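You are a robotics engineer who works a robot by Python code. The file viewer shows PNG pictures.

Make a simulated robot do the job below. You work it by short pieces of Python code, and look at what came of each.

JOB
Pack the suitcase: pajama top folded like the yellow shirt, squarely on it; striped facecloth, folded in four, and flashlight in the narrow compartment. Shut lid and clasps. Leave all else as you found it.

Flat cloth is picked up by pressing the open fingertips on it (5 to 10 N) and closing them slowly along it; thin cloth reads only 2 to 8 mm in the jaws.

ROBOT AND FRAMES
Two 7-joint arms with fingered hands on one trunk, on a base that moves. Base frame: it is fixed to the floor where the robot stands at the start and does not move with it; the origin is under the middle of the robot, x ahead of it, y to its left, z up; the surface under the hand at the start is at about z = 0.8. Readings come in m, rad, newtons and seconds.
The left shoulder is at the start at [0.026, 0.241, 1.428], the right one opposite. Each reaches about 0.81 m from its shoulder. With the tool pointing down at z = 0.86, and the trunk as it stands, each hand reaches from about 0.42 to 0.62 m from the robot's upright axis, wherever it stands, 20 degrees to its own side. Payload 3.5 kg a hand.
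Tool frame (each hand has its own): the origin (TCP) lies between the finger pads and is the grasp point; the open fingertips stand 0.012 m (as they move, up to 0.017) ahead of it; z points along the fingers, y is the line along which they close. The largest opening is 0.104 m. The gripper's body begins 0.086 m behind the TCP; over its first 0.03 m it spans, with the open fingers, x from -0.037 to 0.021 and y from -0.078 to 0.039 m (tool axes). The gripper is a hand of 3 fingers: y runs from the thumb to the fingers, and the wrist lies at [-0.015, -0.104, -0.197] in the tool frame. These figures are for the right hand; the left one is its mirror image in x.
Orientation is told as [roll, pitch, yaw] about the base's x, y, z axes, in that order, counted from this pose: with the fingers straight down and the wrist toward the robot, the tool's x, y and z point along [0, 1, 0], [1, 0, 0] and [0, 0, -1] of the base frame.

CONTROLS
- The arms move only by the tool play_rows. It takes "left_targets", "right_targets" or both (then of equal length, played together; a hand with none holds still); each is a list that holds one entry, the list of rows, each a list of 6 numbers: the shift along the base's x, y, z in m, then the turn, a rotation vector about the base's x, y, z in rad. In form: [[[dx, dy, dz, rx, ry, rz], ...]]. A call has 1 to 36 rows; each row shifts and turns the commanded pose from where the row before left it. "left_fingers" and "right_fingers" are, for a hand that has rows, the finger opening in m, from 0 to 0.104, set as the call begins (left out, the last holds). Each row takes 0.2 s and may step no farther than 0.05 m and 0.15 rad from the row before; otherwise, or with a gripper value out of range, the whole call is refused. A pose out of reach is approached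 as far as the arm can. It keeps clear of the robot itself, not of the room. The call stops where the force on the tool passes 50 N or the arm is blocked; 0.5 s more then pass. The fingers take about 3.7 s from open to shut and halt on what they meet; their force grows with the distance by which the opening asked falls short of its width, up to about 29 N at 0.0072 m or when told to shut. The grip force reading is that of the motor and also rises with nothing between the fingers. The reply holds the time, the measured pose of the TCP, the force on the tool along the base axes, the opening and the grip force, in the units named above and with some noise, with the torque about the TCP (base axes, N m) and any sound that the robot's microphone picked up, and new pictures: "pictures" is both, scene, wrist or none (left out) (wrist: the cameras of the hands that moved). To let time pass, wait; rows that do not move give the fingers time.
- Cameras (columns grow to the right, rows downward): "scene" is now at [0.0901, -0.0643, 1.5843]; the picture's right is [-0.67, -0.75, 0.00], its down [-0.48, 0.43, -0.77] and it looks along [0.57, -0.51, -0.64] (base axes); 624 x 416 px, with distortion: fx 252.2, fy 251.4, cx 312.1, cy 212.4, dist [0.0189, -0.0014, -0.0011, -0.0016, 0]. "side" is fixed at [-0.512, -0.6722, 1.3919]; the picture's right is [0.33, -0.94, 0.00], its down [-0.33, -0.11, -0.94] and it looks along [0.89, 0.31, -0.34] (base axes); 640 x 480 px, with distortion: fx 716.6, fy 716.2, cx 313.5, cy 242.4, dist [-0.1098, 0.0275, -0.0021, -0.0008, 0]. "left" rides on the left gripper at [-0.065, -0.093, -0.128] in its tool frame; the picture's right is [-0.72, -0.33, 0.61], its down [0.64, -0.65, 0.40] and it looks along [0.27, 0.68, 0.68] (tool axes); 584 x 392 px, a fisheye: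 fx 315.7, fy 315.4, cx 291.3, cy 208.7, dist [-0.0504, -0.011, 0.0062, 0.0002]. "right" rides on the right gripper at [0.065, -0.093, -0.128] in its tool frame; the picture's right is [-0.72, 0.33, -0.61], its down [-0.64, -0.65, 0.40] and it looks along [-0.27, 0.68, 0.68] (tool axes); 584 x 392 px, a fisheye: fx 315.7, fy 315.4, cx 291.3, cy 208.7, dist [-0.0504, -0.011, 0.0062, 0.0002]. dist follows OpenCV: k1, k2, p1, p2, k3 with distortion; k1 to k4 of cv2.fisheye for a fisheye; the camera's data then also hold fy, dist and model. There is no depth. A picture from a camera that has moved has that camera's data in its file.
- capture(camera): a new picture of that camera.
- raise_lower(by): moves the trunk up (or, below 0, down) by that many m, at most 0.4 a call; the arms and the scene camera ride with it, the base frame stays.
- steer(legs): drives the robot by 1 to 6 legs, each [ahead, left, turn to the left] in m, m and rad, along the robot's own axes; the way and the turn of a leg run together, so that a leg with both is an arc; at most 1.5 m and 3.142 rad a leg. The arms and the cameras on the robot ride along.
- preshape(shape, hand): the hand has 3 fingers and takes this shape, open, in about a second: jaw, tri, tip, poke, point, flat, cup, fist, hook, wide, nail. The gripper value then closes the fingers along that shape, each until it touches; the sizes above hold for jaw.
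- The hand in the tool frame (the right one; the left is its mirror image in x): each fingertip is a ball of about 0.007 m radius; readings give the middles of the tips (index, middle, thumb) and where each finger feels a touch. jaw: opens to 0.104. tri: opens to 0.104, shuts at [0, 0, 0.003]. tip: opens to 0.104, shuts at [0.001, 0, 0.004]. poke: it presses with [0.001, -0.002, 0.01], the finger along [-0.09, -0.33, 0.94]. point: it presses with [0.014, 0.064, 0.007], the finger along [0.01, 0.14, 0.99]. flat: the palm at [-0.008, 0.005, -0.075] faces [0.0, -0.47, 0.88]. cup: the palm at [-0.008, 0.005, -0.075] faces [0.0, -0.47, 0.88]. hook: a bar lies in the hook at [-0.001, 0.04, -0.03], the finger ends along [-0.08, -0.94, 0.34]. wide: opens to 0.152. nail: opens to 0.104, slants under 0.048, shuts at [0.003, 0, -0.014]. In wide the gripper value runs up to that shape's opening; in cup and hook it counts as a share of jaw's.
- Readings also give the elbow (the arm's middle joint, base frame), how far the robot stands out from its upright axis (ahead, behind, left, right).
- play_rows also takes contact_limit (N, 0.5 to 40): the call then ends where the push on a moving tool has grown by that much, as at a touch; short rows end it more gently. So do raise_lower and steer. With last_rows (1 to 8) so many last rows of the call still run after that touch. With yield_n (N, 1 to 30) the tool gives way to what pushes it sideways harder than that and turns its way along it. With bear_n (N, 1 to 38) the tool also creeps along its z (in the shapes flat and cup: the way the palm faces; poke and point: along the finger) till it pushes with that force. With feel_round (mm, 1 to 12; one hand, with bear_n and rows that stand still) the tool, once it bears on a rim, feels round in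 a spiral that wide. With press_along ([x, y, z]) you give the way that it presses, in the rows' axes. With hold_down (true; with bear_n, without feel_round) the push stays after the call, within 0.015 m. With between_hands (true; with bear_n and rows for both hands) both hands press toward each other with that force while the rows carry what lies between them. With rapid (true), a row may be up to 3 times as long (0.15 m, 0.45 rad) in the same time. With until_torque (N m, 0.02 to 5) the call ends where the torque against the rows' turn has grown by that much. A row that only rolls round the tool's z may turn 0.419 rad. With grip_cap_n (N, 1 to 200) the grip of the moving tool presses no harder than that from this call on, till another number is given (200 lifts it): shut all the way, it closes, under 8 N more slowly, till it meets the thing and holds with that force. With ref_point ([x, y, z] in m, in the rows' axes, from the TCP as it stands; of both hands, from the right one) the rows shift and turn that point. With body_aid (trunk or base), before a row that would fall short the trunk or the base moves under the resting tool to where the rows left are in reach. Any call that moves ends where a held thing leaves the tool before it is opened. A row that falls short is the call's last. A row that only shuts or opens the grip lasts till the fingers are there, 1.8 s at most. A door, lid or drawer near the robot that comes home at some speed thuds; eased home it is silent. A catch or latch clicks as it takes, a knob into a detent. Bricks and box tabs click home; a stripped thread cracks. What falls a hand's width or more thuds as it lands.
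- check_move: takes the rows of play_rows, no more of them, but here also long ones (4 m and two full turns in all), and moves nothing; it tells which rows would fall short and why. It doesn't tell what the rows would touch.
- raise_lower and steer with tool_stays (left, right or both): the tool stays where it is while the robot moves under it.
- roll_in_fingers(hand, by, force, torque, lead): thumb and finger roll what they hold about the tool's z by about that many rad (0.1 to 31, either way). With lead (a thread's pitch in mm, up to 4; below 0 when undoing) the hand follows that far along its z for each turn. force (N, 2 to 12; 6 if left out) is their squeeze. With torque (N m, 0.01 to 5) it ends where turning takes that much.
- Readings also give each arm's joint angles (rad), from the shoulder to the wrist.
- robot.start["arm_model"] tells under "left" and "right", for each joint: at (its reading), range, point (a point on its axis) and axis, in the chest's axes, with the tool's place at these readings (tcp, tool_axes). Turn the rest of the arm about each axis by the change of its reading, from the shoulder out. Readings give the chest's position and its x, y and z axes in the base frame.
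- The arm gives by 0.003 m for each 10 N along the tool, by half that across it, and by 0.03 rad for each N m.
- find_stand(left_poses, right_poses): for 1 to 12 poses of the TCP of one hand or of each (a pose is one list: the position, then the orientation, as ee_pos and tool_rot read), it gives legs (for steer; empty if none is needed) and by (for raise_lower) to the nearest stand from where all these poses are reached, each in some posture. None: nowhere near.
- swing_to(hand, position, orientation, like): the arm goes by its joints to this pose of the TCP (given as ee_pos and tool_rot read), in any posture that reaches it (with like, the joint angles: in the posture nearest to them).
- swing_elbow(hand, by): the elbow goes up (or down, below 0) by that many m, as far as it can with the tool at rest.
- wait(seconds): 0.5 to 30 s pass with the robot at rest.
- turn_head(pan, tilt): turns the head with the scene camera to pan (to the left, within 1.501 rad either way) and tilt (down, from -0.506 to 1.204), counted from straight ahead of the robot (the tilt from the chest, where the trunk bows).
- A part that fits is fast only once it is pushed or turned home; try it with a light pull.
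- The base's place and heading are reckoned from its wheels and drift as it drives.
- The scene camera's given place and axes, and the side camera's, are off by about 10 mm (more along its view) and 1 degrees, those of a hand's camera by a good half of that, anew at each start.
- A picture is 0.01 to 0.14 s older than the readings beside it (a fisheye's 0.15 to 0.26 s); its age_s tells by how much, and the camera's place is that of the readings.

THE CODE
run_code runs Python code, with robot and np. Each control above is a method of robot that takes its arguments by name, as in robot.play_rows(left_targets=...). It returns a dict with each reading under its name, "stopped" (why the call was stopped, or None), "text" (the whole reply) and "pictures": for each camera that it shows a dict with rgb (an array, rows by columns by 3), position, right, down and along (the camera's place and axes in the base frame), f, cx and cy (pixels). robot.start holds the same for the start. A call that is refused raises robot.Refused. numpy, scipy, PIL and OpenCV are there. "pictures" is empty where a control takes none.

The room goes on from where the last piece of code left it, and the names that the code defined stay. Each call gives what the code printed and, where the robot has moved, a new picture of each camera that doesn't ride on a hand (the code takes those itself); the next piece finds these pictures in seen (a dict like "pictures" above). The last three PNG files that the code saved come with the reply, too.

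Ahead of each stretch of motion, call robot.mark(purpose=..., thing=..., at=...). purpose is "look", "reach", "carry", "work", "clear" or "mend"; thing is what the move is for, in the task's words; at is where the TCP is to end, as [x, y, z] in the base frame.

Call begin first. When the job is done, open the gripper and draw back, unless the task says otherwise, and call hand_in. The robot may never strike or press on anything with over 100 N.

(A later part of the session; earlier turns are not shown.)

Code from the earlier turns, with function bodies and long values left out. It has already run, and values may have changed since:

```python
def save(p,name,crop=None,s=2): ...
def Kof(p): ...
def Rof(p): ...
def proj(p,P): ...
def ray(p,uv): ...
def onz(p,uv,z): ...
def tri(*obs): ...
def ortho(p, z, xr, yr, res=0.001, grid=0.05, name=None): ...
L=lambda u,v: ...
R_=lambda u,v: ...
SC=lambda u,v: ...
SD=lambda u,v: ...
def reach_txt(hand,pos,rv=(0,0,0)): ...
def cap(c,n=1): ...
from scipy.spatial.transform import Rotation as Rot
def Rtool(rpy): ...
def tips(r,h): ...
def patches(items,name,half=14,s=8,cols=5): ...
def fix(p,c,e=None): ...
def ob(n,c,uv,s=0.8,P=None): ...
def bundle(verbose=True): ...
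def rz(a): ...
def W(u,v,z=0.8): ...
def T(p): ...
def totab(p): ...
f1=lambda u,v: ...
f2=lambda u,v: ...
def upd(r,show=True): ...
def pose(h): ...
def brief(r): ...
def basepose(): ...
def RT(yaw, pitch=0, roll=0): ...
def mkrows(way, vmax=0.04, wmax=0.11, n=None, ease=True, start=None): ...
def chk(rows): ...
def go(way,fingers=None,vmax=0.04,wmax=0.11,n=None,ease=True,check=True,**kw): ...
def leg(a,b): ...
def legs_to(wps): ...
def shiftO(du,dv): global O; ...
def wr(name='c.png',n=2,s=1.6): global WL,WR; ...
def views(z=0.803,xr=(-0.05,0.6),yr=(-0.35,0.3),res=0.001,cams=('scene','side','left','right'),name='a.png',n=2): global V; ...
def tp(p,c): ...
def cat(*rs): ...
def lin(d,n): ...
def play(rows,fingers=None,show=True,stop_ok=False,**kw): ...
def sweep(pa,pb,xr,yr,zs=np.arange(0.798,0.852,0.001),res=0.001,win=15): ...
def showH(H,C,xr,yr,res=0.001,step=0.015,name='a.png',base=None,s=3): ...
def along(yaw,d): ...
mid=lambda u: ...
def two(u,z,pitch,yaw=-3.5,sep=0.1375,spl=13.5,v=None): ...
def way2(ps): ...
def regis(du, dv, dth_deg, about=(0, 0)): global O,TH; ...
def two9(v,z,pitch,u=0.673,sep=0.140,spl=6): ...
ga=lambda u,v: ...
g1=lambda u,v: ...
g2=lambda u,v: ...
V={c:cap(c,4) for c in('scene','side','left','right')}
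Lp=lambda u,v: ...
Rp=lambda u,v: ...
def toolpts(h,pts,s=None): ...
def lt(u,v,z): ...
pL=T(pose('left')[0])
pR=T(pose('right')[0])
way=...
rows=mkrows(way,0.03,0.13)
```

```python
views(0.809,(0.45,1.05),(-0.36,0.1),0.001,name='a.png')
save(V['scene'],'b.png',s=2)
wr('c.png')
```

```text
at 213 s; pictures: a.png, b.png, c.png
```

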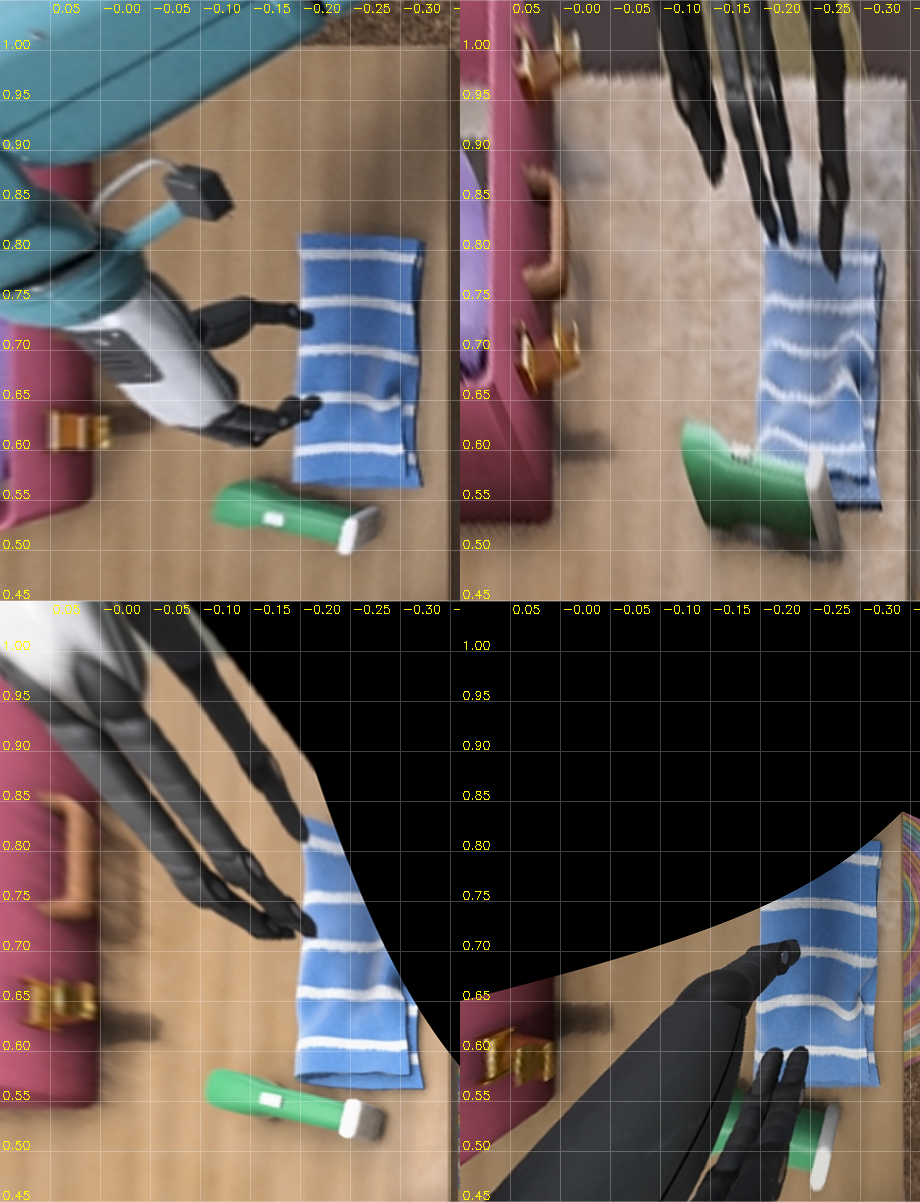

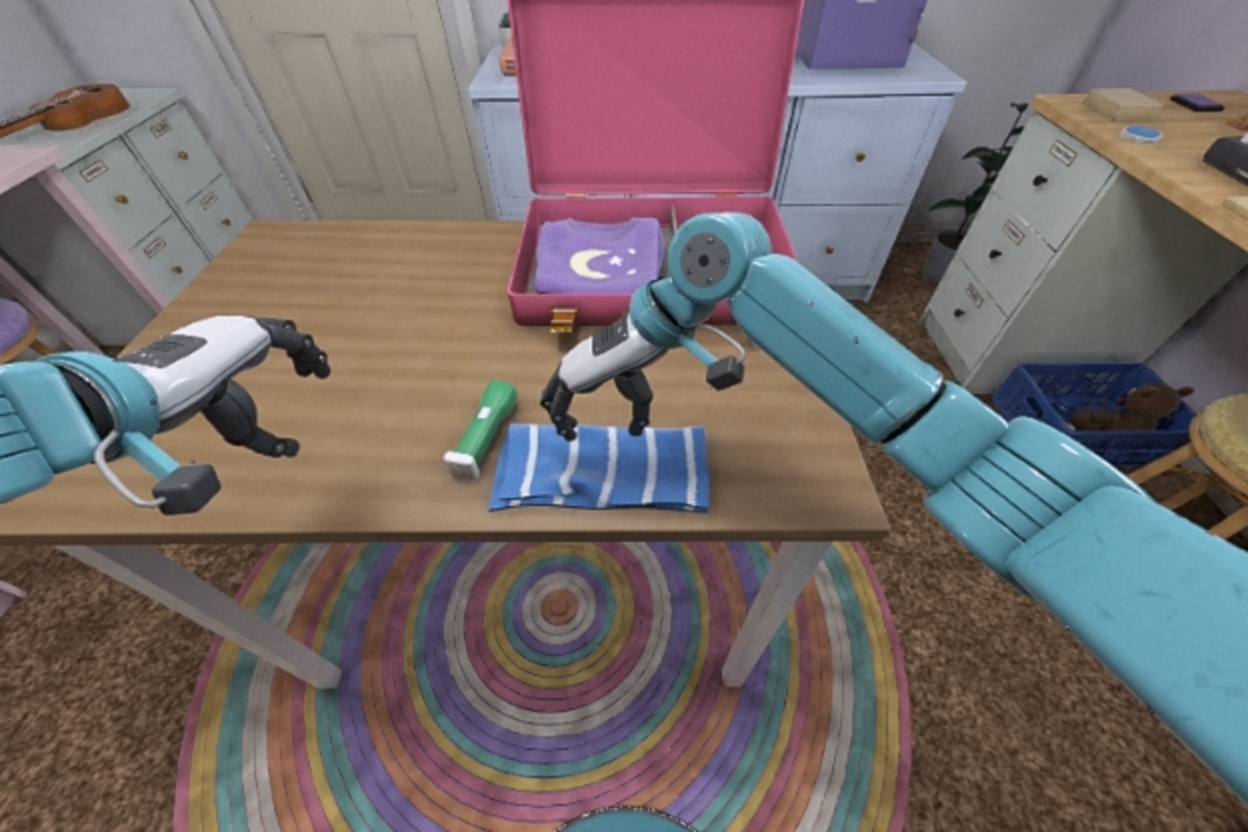

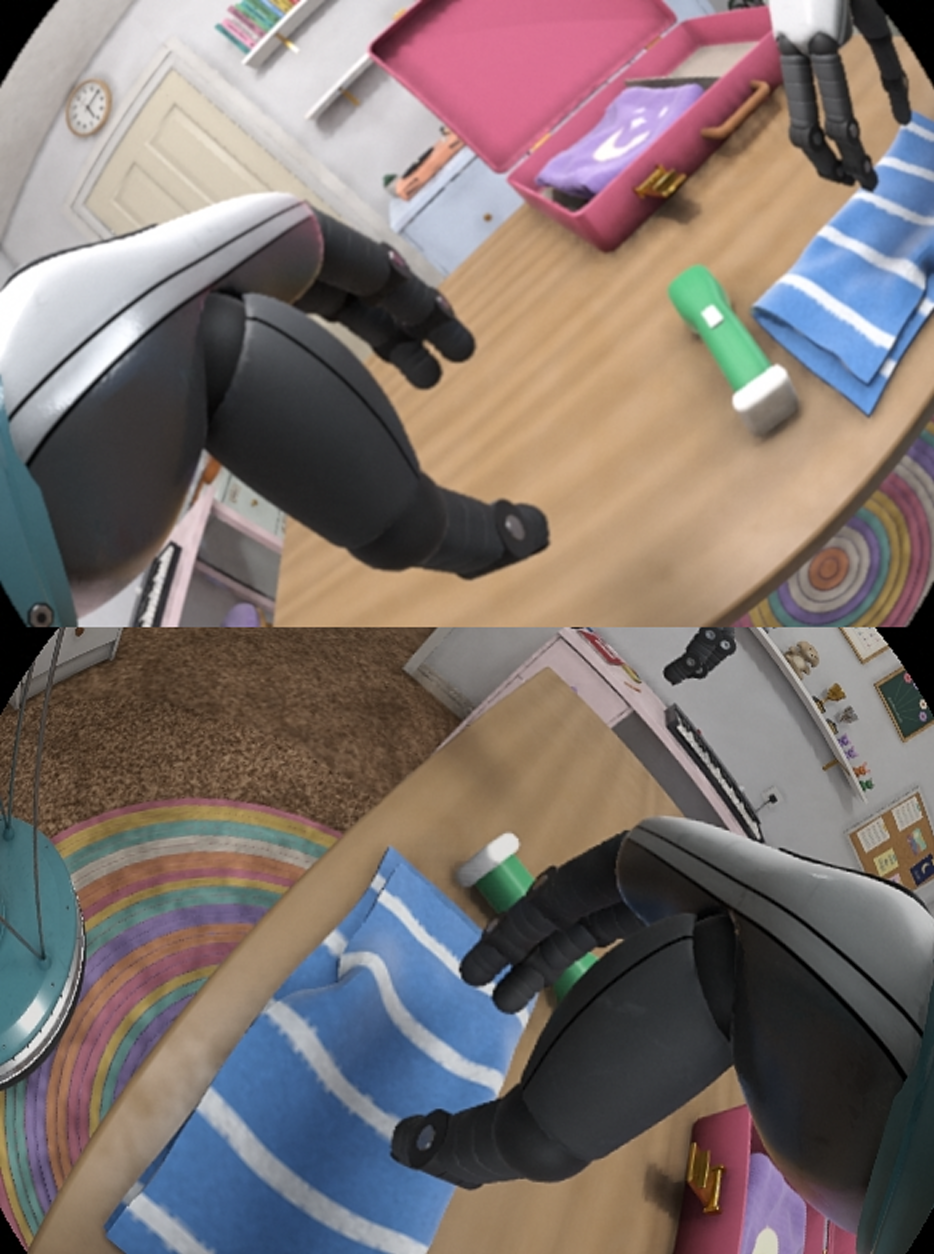

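```python
robot.mark(purpose='reach',thing='striped facecloth',at=W(0.690,-0.258,0.82).tolist())
r=go({'right':[(W(0.690,-0.258,0.8235),RT(180))]},vmax=0.02)
r=play({'right':np.zeros((5,6))},bear_n=8)
print(T(pose('right')[0]))
r=play({'right':np.zeros((10,6))},{'right':0.0},bear_n=8)
print(r['text'])
wr('c.png')
```

```text
t 214.7 stopped: None
  left T [ 0.4284 -0.3098  0.9682] rpy [  0.5 -20.4  84.3] F [1.3, -0.1, 0.2] w 0.0591 g 0.1 elb [ 0.18 -0.64  1.14]
  right T [ 0.6898 -0.2582  0.8232] rpy [ -0.2   0.2 180. ] F [0.6, -0.1, 0.1] w 0.0547 g 0.0 elb [ 0.98 -0.45  0.99]
   right joints allow a turn about the tool's z of [2.618, -0.698]
t 216.0 stopped: None
  left T [ 0.4284 -0.3102  0.9683] rpy [  0.5 -20.4  84.3] F [1.2, -0.2, -0.4] w 0.0591 g 0.0 elb [ 0.18 -0.64  1.14]
  right T [ 0.6894 -0.2576  0.8174] rpy [-4.000e-01 -1.000e-01  1.798e+02] F [0.7, -0.9, 8.0] w 0.0564 g 0.1 elb [ 0.98 -0.45  0.98]
   left_mean force [1.21, -0.03, 0.07]
   right_mean force [0.6, -0.63, 4.36]
   right joints allow a turn about the tool's z of [2.443, -0.698]
[ 0.68942715 -0.25763353  0.8174    ]
t 220.8 stopped: None
  left T [ 0.4284 -0.3101  0.9684] rpy [  0.5 -20.4  84.3] F [1.0, 0.1, 0.2] w 0.0591 g 0.1 elb [ 0.18 -0.64  1.14]
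  right T [ 0.6894 -0.2569  0.8184] rpy [-2.0e-01 -1.0e-01  1.8e+02] F [0.2, 1.3, 7.3] w 0.0 g 29.2 elb [ 0.98 -0.45  0.99]
   left_mean force [1.24, -0.06, 0.09]
   right_mean force [0.49, 0.01, 8.29]
   right joints allow a turn about the tool's z of [2.443, -0.698]
time: 220.8
left_ee_pos: [0.7255, -0.6848, 0.9684]
left_tool_rot: [0.009, -0.356, 1.236]
left_force: [1.0, 0.1, 0.2]
left_mean force: [1.24, -0.06, 0.09]
left_ft_torque: [0.0, 0.11, 0.12]
left_gripper_width: 0.0591
left_finger_force: 0.1
left_shape: jaw
left_fingertips: [[-0.0066, 0.0367, 0.004], [0.011, 0.0365, 0.0034], [0.0004, -0.0379, 0.0026]]
left_joint angles: [1.482, 1.456, -1.482, 2.477, 0.487, -0.997, 1.253]
left_elbow: [0.403, -0.95, 1.143]
right_ee_pos: [0.9917, -0.6938, 0.8184]
right_tool_rot: [-0.003, -0.002, 2.906]
right_force: [0.2, 1.3, 7.3]
right_mean force: [0.49, 0.01, 8.29]
right_ft_torque: [0.03, -0.07, 0.03]
right_gripper_width: 0.0
right_finger_force: 29.2
right_shape: jaw
right_fingertips: [[0.0073, 0.0013, 0.0036], [-0.0101, 0.0019, 0.0045], [0.0008, -0.0155, 0.0037]]
right_joint angles: [1.082, 0.15, -0.925, 1.229, 1.23, -1.286, -0.812]
right_elbow: [1.225, -0.951, 0.986]
right joints allow a turn about the tool's z of: [2.443, -0.698]
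trunk travel left (down, up): [-0.255, 0.499]
robot x, y, heading: [0.8907, -1.2122, 1.341]
stands out: [0.59, 0.24, 0.6, 0.34]
chest position: [0.9066, -1.153, 1.16]
chest axes: [[0.2274, 0.9594, -0.1668], [-0.973, 0.2306, 0.0], [0.0385, 0.1623, 0.986]]
head pan, tilt: [-0.002, 0.848]
at 221 s; pictures: scene, side, c.png
```

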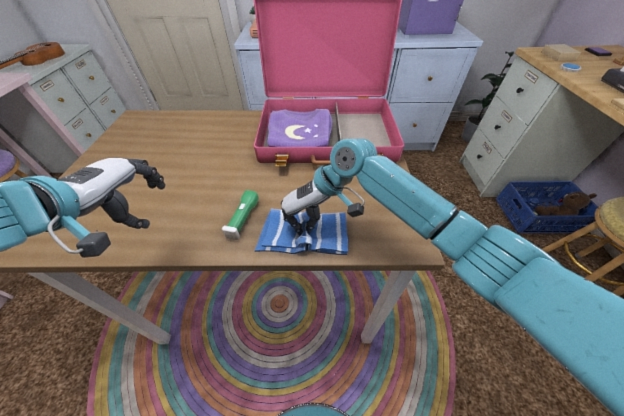

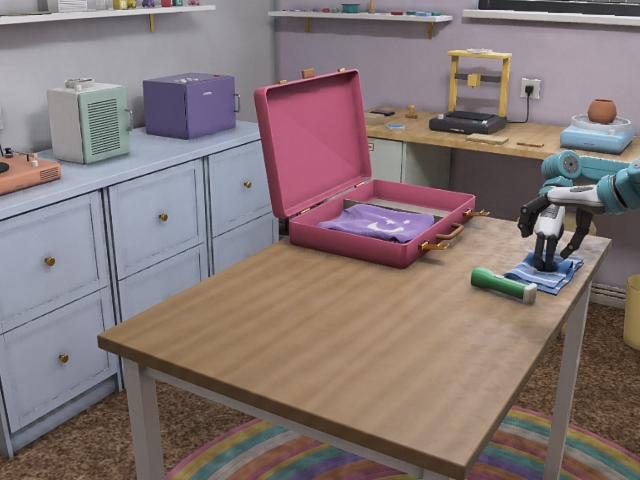

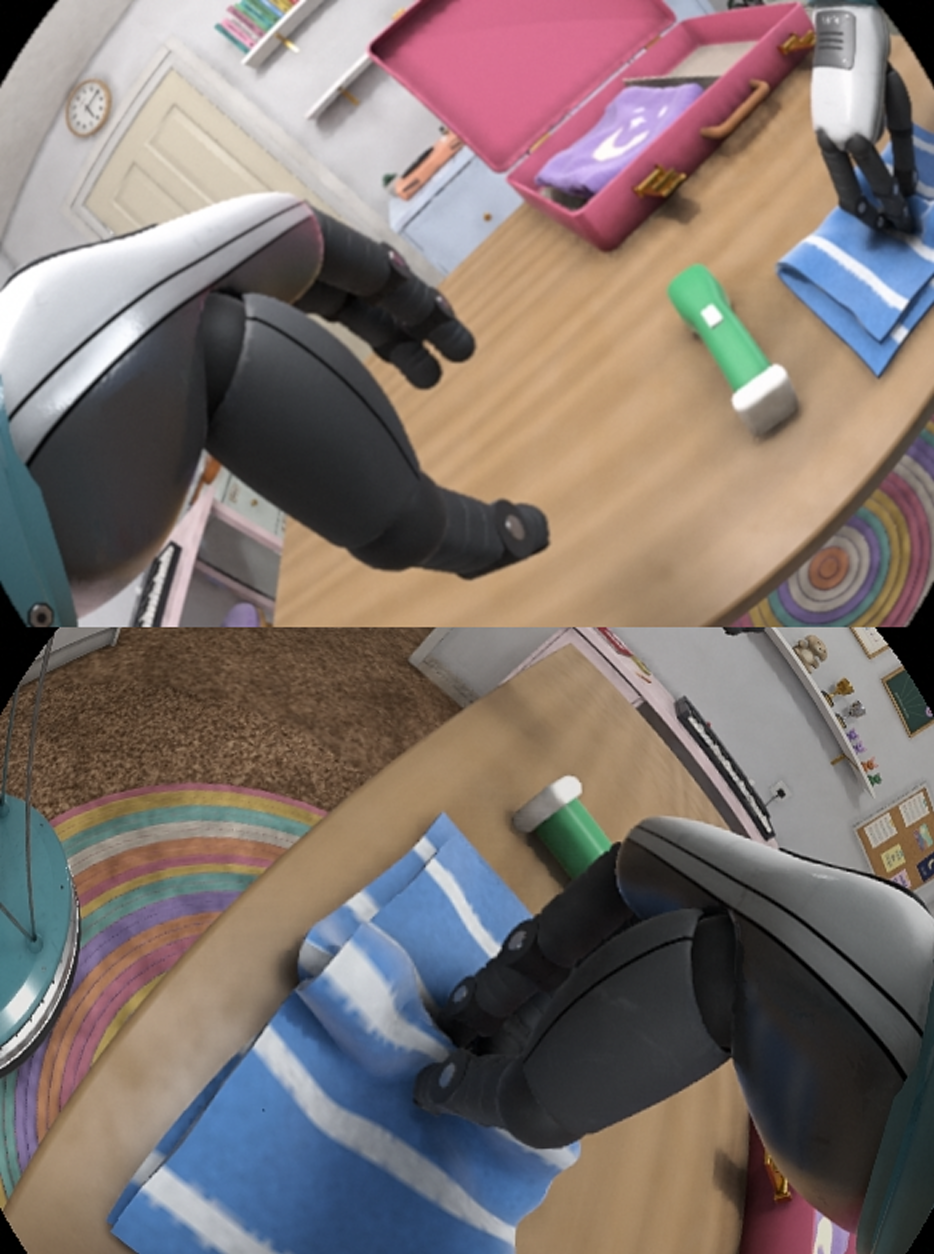

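```python
robot.mark(purpose='work',thing='striped facecloth (second fold)',at=W(0.695,-0.25,0.87).tolist())
r=go({'right':[(W(0.693,-0.255,0.872),RT(180))]},vmax=0.012)
print(r['right_fingertips'],r['right_finger_force'])
wr('c.png')
save(cap('side',2),'a.png',crop=(440,140,640,340),s=4)
save(cap('scene',2),'b.png',crop=(200,130,420,290),s=4)
```

```text
t 222.5 stopped: None
  left T [ 0.4283 -0.3098  0.9682] rpy [  0.5 -20.4  84.3] F [1.2, -0.3, 0.3] w 0.0591 g 0.1 elb [ 0.18 -0.64  1.14]
  right T [ 0.6934 -0.256   0.8674] rpy [  0.   0. 180.] F [0.1, -0.2, -0.5] w 0.0 g 28.7 elb [ 0.98 -0.44  1.  ]
   right joints allow a turn about the tool's z of [2.094, -0.873]
[[0.0073, 0.0013, 0.0036], [-0.0101, 0.0019, 0.0045], [0.0008, -0.0155, 0.0037]] 28.7
at 223 s; pictures: scene, side, c.png, a.png, b.png
```

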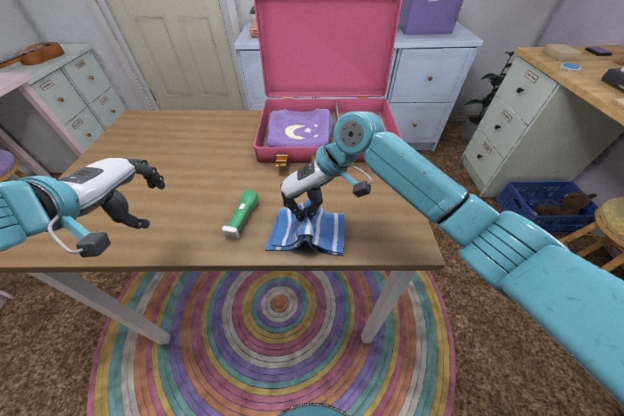

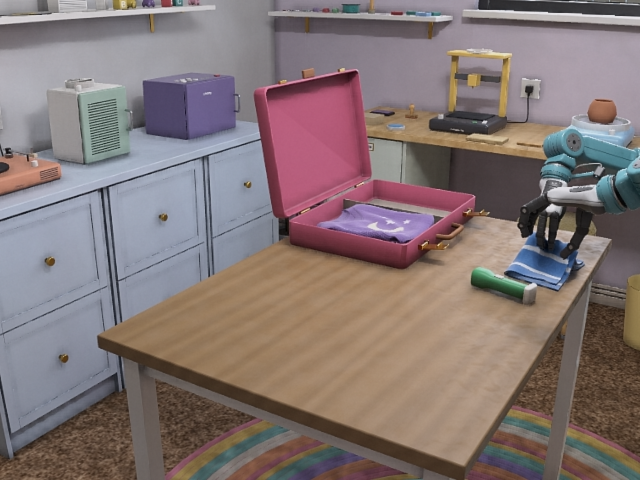

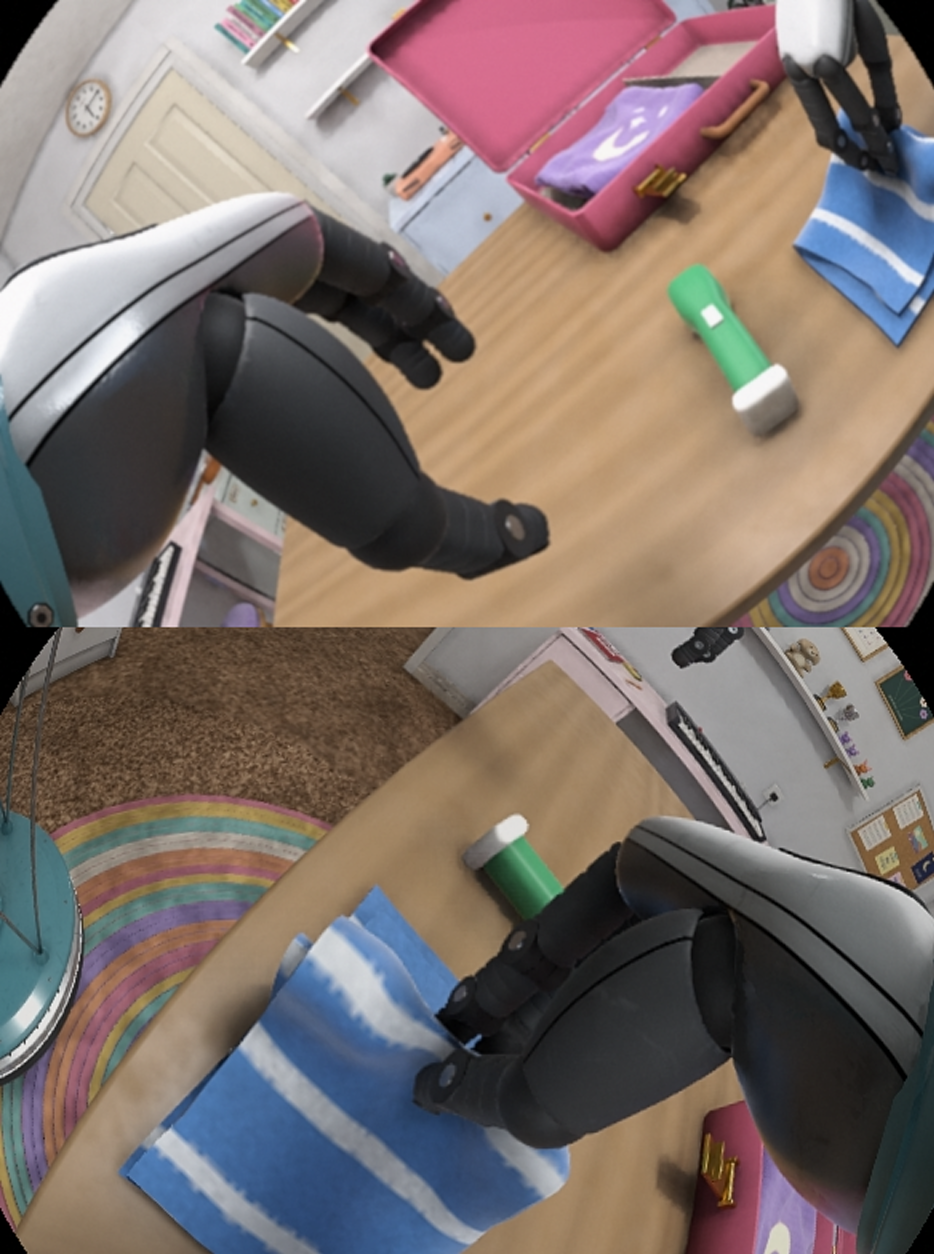

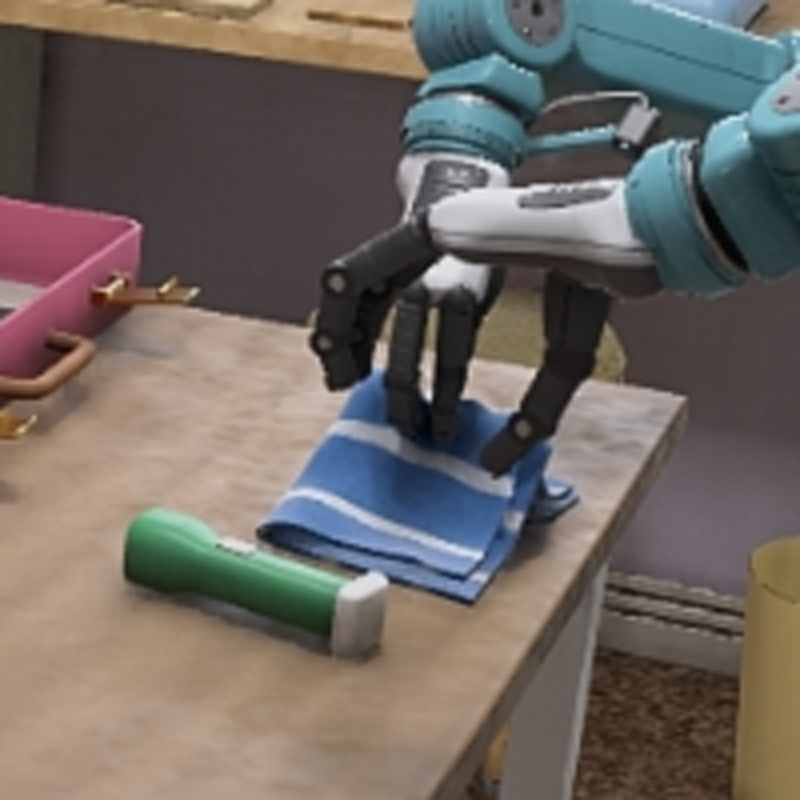

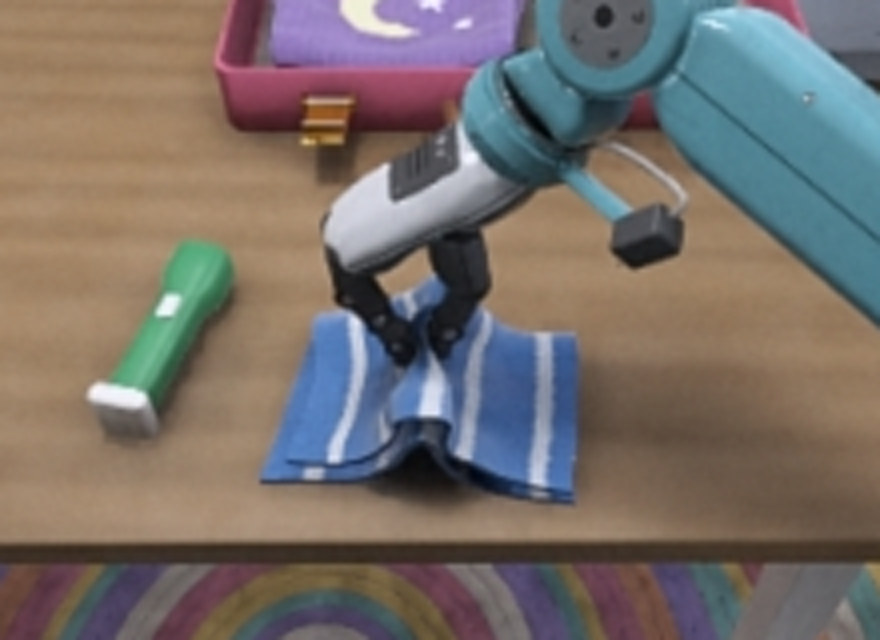

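```python
robot.mark(purpose='carry',thing='striped facecloth',at=W(0.85,-0.22,1.01).tolist())
r=go({'right':[(W(0.697,-0.252,0.925),RT(179)),(W(0.72,-0.245,0.975),RT(165)),(W(0.86,-0.22,1.015),RT(90,5))]},vmax=0.022,wmax=0.09)
print(r['right_fingertips'],r['right_finger_force'])
wr('c.png')
save(cap('side',2),'a.png',crop=(440,80,640,300),s=4)
save(cap('scene',2),'b.png',crop=(280,90,520,290),s=4)
```

```text
t 227.4 stopped: None
  left T [ 0.4284 -0.3098  0.9682] rpy [  0.5 -20.4  84.3] F [1.0, 0.0, 0.1] w 0.0591 g 0.1 elb [ 0.18 -0.64  1.14]
  right T [ 0.8611 -0.2199  1.0148] rpy [ 0.  -4.9 90.1] F [-0.7, -0.3, -0.2] w 0.0 g 29.1 elb [ 1.08 -0.45  1.04]
   right joints allow a turn about the tool's z of [2.443, -2.618]
[[0.0053, -0.0013, 0.0034], [-0.0115, 0.0047, 0.0062], [-0.0057, -0.0148, 0.0029]] 29.1
at 228 s; pictures: scene, side, c.png, a.png, b.png
```

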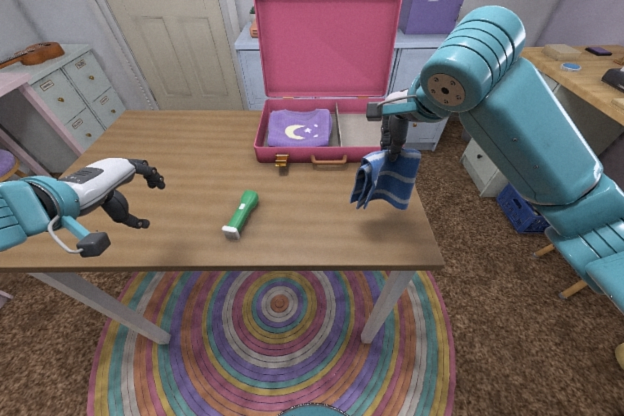

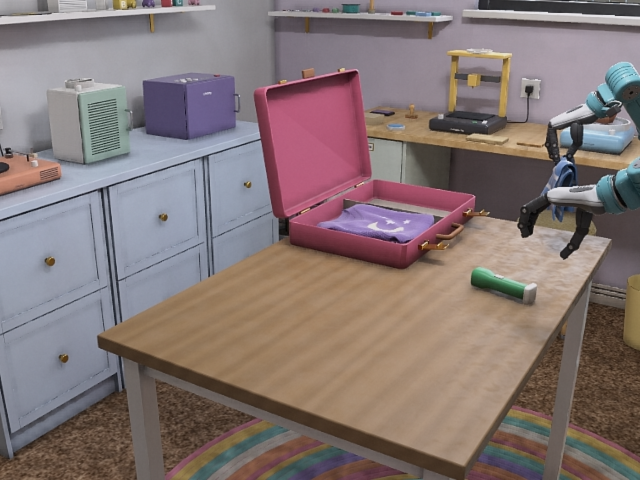

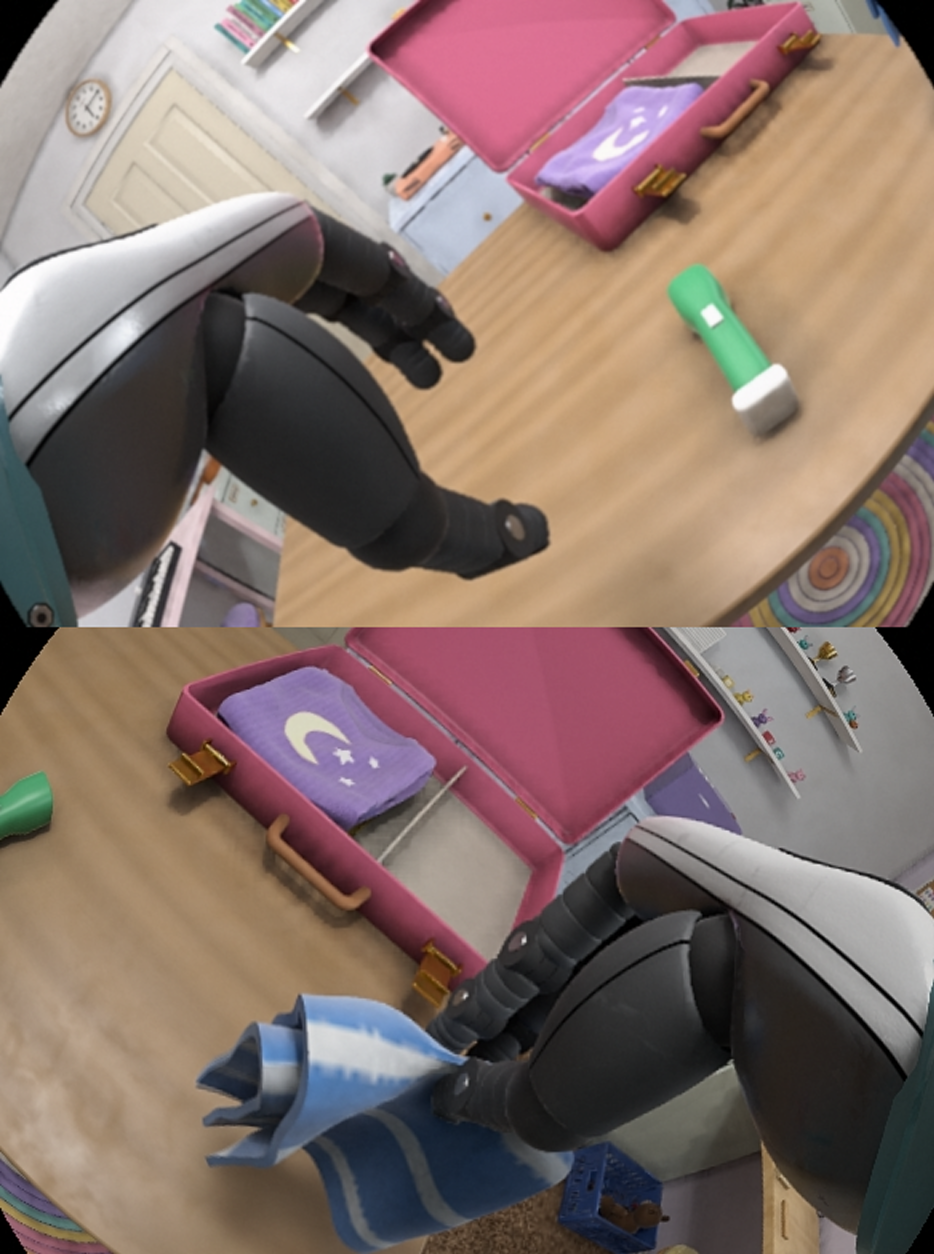

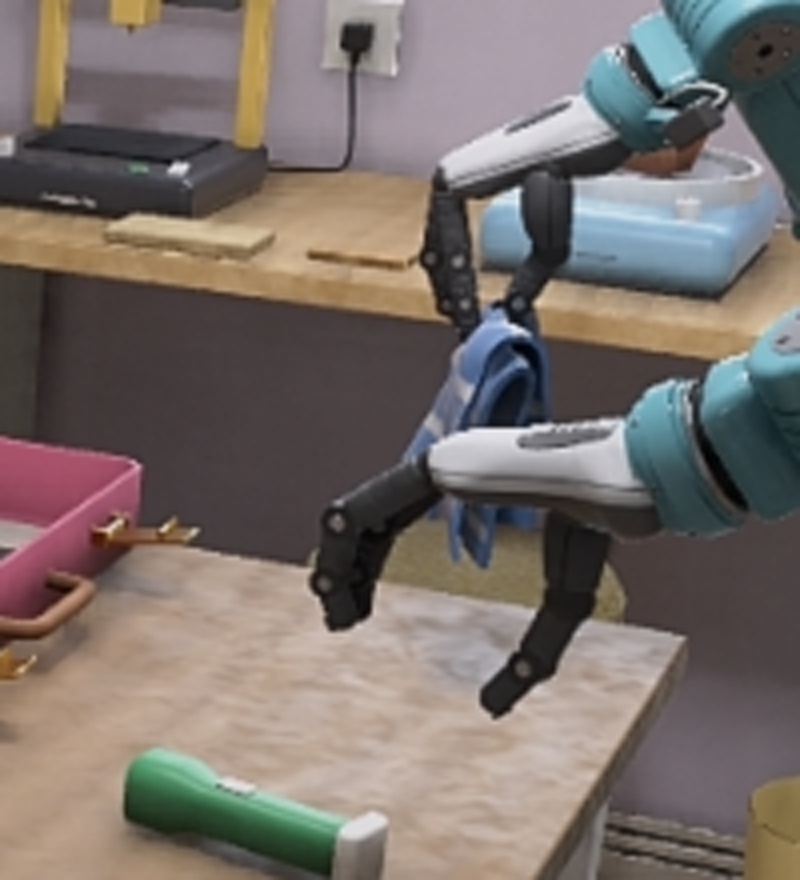

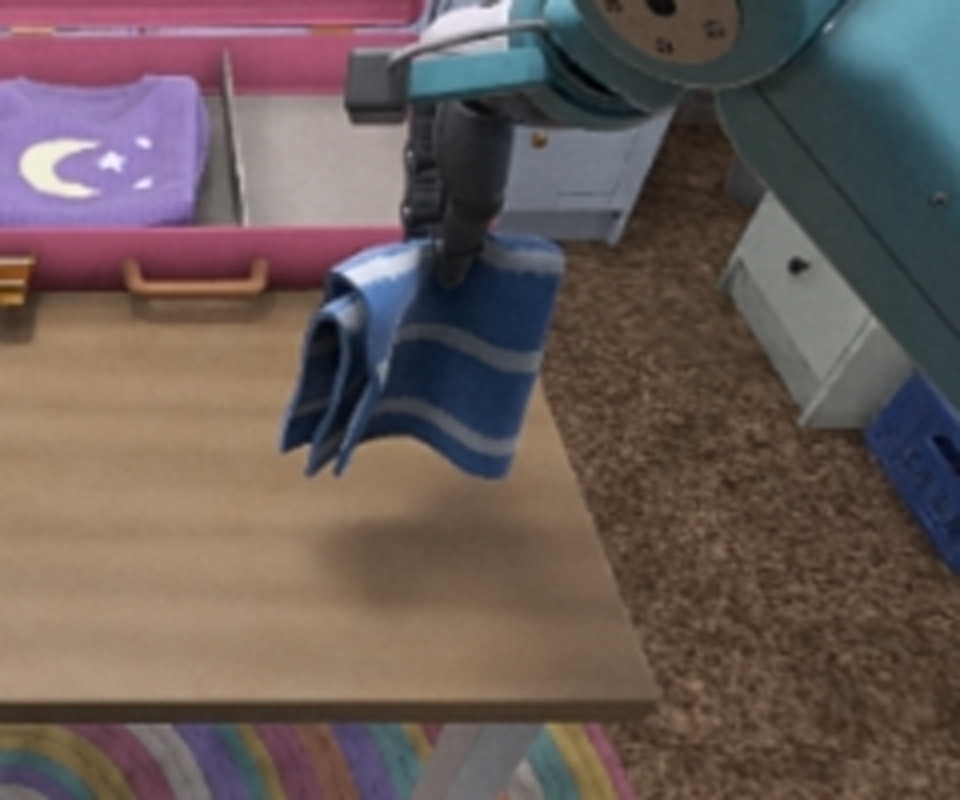

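```python
sc=tp(cap('scene',2),'scene'); rr=tp(WR,'right')
for a,b in [((350.8,202.5),(197,1085)),((357.5,208.3),(203,1122)),((364.3,208.8),(208,1162)),((403.8,209.3),(355,1250))]:
    print(tri((sc,a),(rr,(b[0]/1.6,(b[1]-627)/1.6))))
print(robot.start['pictures'].keys())
save(robot.start['pictures']['side'],'a.png',s=1.8)
print(robot.start['text'][:3000])
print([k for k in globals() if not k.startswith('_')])
print(robot.start['arm_model']['right'])
```

```text
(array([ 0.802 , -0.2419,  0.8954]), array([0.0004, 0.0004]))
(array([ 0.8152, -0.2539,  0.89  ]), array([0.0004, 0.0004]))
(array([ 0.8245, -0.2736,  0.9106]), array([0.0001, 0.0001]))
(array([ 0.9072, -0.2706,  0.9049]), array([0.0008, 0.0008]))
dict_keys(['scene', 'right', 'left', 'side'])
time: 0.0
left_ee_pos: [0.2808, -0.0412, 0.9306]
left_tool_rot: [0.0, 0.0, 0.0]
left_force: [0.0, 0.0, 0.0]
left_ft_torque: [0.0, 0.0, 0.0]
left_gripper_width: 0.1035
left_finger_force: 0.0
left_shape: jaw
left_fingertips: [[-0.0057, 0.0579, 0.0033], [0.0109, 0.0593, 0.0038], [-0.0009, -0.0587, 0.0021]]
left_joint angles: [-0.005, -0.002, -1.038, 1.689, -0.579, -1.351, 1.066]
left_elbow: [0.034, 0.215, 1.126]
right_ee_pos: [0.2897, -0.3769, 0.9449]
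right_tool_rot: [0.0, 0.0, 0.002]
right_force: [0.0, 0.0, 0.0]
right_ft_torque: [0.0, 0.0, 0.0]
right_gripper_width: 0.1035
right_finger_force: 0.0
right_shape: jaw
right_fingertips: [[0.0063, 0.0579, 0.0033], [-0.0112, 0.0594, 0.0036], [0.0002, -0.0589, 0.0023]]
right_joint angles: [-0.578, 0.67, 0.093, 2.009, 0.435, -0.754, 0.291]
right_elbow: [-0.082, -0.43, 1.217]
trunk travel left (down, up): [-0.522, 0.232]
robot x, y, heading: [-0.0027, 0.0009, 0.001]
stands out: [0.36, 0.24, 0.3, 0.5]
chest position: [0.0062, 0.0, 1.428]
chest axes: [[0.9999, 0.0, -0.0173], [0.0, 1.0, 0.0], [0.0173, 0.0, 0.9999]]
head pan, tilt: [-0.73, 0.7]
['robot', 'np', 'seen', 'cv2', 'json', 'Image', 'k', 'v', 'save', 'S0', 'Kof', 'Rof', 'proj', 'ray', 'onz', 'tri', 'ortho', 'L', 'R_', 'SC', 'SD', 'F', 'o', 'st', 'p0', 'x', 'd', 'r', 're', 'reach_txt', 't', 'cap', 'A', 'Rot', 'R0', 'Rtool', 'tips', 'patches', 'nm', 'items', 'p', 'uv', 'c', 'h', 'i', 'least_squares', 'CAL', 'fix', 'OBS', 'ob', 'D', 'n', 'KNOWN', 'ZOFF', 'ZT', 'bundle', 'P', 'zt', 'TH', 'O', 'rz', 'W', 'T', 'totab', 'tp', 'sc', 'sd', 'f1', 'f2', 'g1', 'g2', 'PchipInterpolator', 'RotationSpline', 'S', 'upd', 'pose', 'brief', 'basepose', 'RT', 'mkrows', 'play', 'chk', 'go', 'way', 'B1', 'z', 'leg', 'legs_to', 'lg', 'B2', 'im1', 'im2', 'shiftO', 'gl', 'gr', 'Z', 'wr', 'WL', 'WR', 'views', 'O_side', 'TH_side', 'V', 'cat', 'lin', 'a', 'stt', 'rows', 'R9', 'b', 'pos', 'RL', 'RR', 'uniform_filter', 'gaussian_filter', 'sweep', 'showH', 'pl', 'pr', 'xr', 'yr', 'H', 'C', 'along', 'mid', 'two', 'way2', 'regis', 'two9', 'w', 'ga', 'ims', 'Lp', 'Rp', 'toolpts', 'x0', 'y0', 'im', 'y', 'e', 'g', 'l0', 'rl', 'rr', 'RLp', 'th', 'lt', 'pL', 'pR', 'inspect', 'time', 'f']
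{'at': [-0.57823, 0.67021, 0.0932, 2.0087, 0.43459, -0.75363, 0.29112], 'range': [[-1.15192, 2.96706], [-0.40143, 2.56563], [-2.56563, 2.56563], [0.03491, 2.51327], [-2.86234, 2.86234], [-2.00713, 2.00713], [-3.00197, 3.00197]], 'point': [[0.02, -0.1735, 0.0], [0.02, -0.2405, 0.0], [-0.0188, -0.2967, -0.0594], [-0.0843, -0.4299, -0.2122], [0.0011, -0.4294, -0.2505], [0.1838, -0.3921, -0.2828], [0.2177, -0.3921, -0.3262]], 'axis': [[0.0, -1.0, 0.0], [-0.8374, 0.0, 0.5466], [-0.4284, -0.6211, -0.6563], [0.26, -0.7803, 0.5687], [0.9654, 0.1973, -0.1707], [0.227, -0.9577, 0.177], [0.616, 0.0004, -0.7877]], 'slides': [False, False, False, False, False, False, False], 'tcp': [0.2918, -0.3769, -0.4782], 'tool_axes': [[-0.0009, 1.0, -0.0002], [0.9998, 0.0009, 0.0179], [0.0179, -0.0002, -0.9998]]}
at 228 s; pictures: a.png
```

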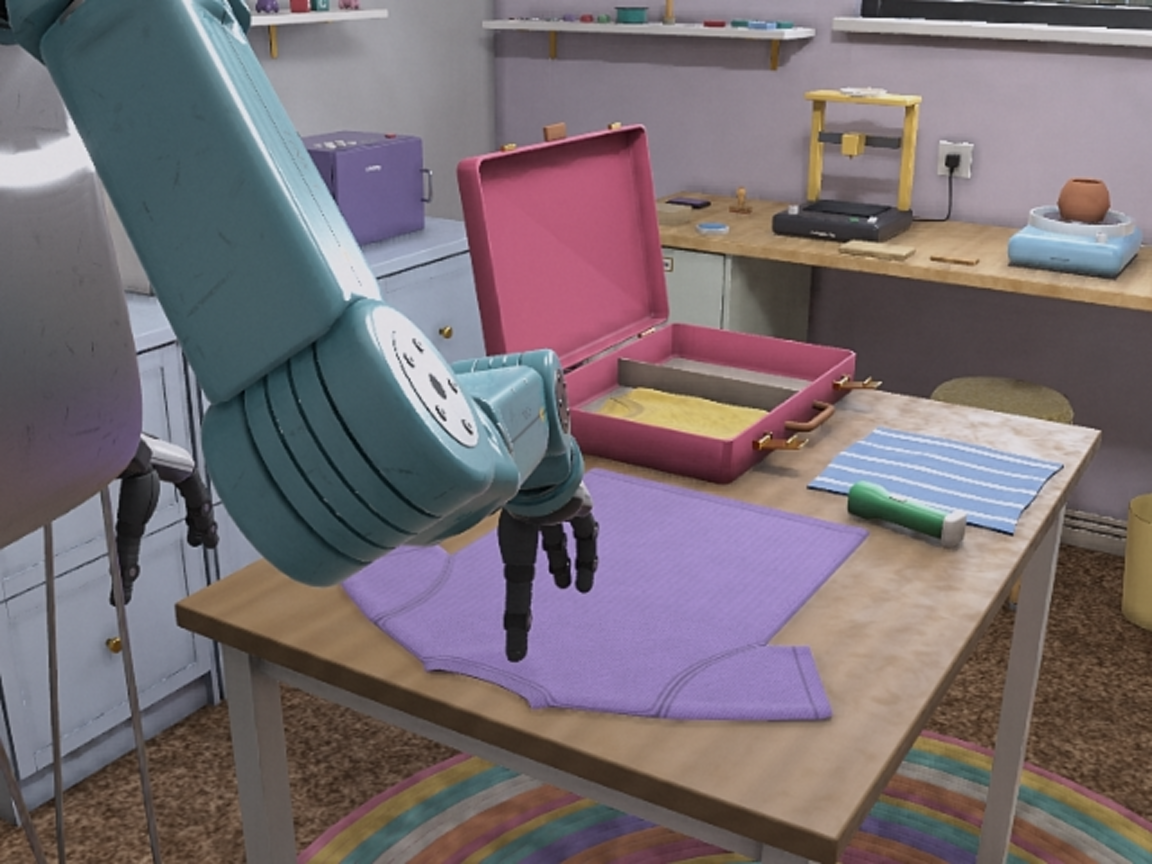

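```python
def emu(stand,wl):
    # wl: list of (table pos, R base) -> equivalent poses for present stand
    b=basepose(); dth=b[2]-np.radians(stand[2]); out=[]
    for p,R in wl:
        q=np.array(p,float).copy(); q[:2]=b[:2]+rz(dth)[:2,:2]@(q[:2]-np.array(stand[:2]))
        out.append((W(*q),rz(dth)@R))
    return out
def chkway(h,wl,stand=None):
    wl=emu(stand,wl) if stand else [(W(*p),R) for p,R in wl]
    p,R=pose(h); rows=[]
    for q,Q in wl:
        rows.append(np.r_[q-p,Rot.from_matrix(Q@R.T).as_rotvec()].tolist()); p,R=q,Q
    return robot.check_move(**{h+'_targets':[rows]})['text']
ST=(0.75,-0.555,128)
print(chkway('right',[((0.893,0.21,0.95),RT(90,45)),((0.893,0.16,0.89),RT(90,38)),((0.893,0.10,0.84),RT(90,20)),((0.893,0.10,0.93),RT(90,20)),((0.54,-0.2,0.93),RT(169,0)),((0.54,-0.2,0.82),RT(169,0))],ST))
print(chkway('right',[((0.54,-0.2,0.93),RT(169,0)),((0.89,0.26,0.93),RT(90,20)),((0.89,0.26,0.828),RT(90,20)),((0.89,0.2,1.0),RT(90,30)),((0.771,0.3,1.23),RT(97,55)),((0.771,0.41,1.2),RT(97,55)),((0.771,0.1,1.09),RT(95,55)),((0.771,0.0,0.88),RT(95,50))],ST))
lg=legs_to([ST])
```

```text
right hand would fall short: row 5, 6 (row 5: joint 4 at its end (1 is at the shoulder); short by 0.341 m and 1.047 rad; another posture of the arm reaches the last pose; with body_aid the robot looks for a place from which the rows are in reach)
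right fingertips at the last pose, as now bent (base frame): [[1.03, -0.83, 0.817], [1.044, -0.817, 0.814], [1.048, -0.837, 0.817]]
right hand would fall short: row 8 (row 8: joint 4 at its end (1 is at the shoulder); short by 0.186 m and 0.07 rad; another posture of the arm reaches the last pose; with body_aid the robot looks for a place from which the rows are in reach)
right fingertips at the last pose, as now bent (base frame): [[1.333, -0.875, 0.877], [1.349, -0.884, 0.879], [1.335, -0.89, 0.867]]
legs [[0.208, -0.114, 0.658]] min to leg 0.324, to top 0.208 end [ 0.75  -0.555  2.234]
at 228 s; pictures: scene, side
```

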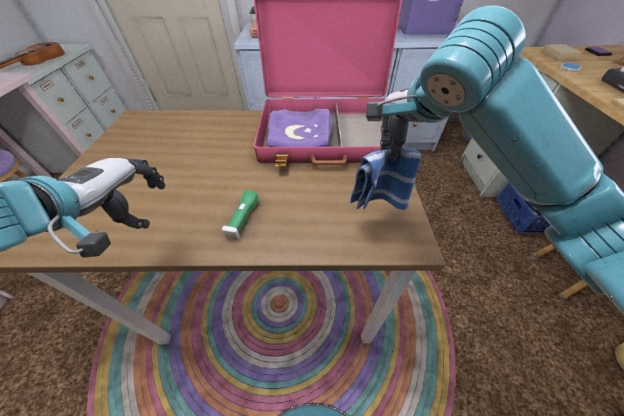

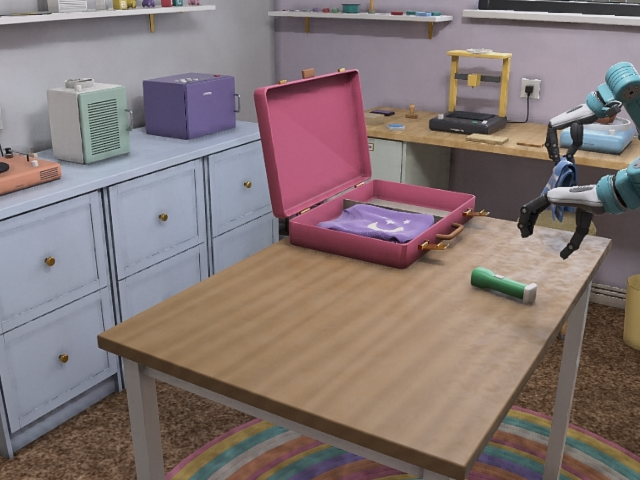

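```python
for ST in [(0.75,-0.555,128),(0.74,-0.555,120),(0.76,-0.555,112)]:
    print(ST)
    print(chkway('right',[((0.893,0.21,0.95),RT(90,45)),((0.893,0.16,0.89),RT(90,38)),((0.893,0.10,0.84),RT(90,20)),((0.893,0.10,0.95),RT(90,15)),((0.75,0.06,0.99),RT(115,5)),((0.60,-0.06,0.96),RT(145,0)),((0.54,-0.2,0.92),RT(169,0)),((0.54,-0.2,0.82),RT(169,0))],ST)[:200])
    print(chkway('right',[((0.89,0.26,0.93),RT(90,20)),((0.89,0.26,0.828),RT(90,20)),((0.89,0.2,1.0),RT(90,30)),((0.771,0.3,1.23),RT(97,55)),((0.771,0.41,1.2),RT(97,55)),((0.771,0.1,1.09),RT(95,55))],ST)[:200])
```

```text
(0.75, -0.555, 128)
every row is in reach
right fingertips at the last pose, as now bent (base frame): [[1.03, -0.83, 0.817], [1.044, -0.817, 0.814], [1.048, -0.837, 0.817]]
every row is in reach
right fingertips at the last pose, as now bent (base frame): [[1.411, -0.812, 1.087], [1.427, -0.822, 1.09], [1.413, -0.827, 1.076]]
(0.74, -0.555, 120)
every row is in reach
right fingertips at the last pose, as now bent (base frame): [[0.983, -0.821, 0.817], [0.995, -0.806, 0.814], [1.001, -0.825, 0.817]]
every row is in reach
right fingertips at the last pose, as now bent (base frame): [[1.358, -0.751, 1.087], [1.375, -0.758, 1.09], [1.362, -0.765, 1.076]]
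(0.76, -0.555, 112)
every row is in reach
right fingertips at the last pose, as now bent (base frame): [[0.911, -0.8, 0.817], [0.921, -0.784, 0.814], [0.93, -0.802, 0.817]]
right hand would fall short: row 5 (row 5: the arm is stretched; short by 0.022 m and 0.0 rad; another posture of the arm reaches the last pose; with body_aid the robot looks for a place from which th
at 228 s; pictures: scene, side
```

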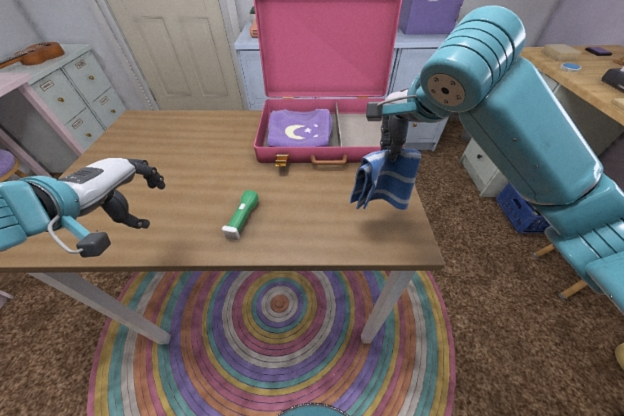

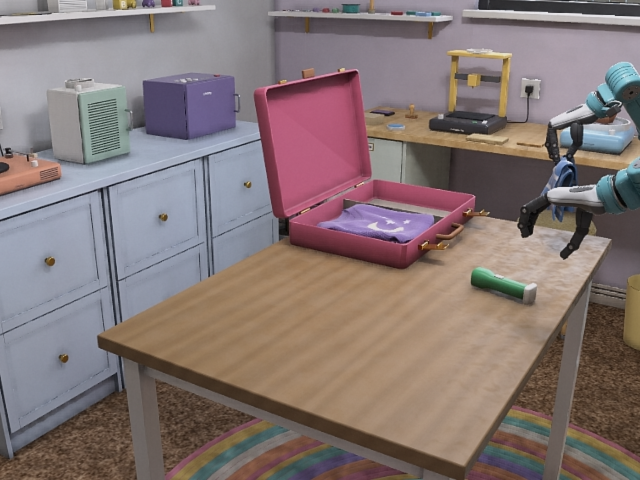

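```python
ST=(0.745,-0.555,124)
robot.mark(purpose='carry',thing='striped facecloth',at=W(0.893,0.2,0.96).tolist())
r=robot.steer(legs=legs_to([ST])); upd(r); print(r['stopped'])
r=robot.turn_head(pan=-0.5,tilt=0.62); upd(r)
print(basepose(),np.degrees(basepose()[2])); print(T(pose('right')[0]),T(r['right_elbow']),r['right_fingertips'],r['right_finger_force'])
views(0.858,(0.45,1.05),(-0.1,0.42),0.001,cams=('scene','side'),name='a.png')
save(V['scene'],'b.png',s=2)
wr('c.png')
```

```text
legs [[0.213, -0.101, 0.588]] min to leg 0.327, to top 0.208 end [ 0.745 -0.555  2.164]
t 230.7 stopped: None
  left T [ 0.2469 -0.3169  0.9677] rpy [  0.5 -20.3 117.7] F [0.5, 0.6, 0.0] w 0.0591 g 0.0 elb [ 0.22 -0.73  1.14]
  right T [ 0.5575 -0.0026  1.0145] rpy [  0.   -4.9 123.5] F [-0.1, -0.3, -0.2] w 0.0 g 28.7 elb [ 0.86 -0.08  1.04]
None
t 232.1 stopped: None
  left T [ 0.247 -0.317  0.968] rpy [  0.5 -20.4 117.7] F [0.9, 0.7, 0.0] w 0.0591 g 0.0 elb [ 0.22 -0.73  1.14]
  right T [ 0.5576 -0.0026  1.0149] rpy [  0.   -4.9 123.5] F [-0.1, -0.4, -0.2] w 0.0 g 29.1 elb [ 0.86 -0.08  1.04]
[ 0.74970459 -0.55352863  2.14974678] 123.17141776755265
[ 0.55759214 -0.00260327  1.0149    ] [ 0.86374488 -0.07765148  1.04      ] [[0.0076, 0.0004, 0.0026], [-0.0122, 0.0028, 0.0053], [-0.0032, -0.0151, 0.0025]] 29.1
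at 234 s; pictures: scene, side, a.png, b.png, c.png
```

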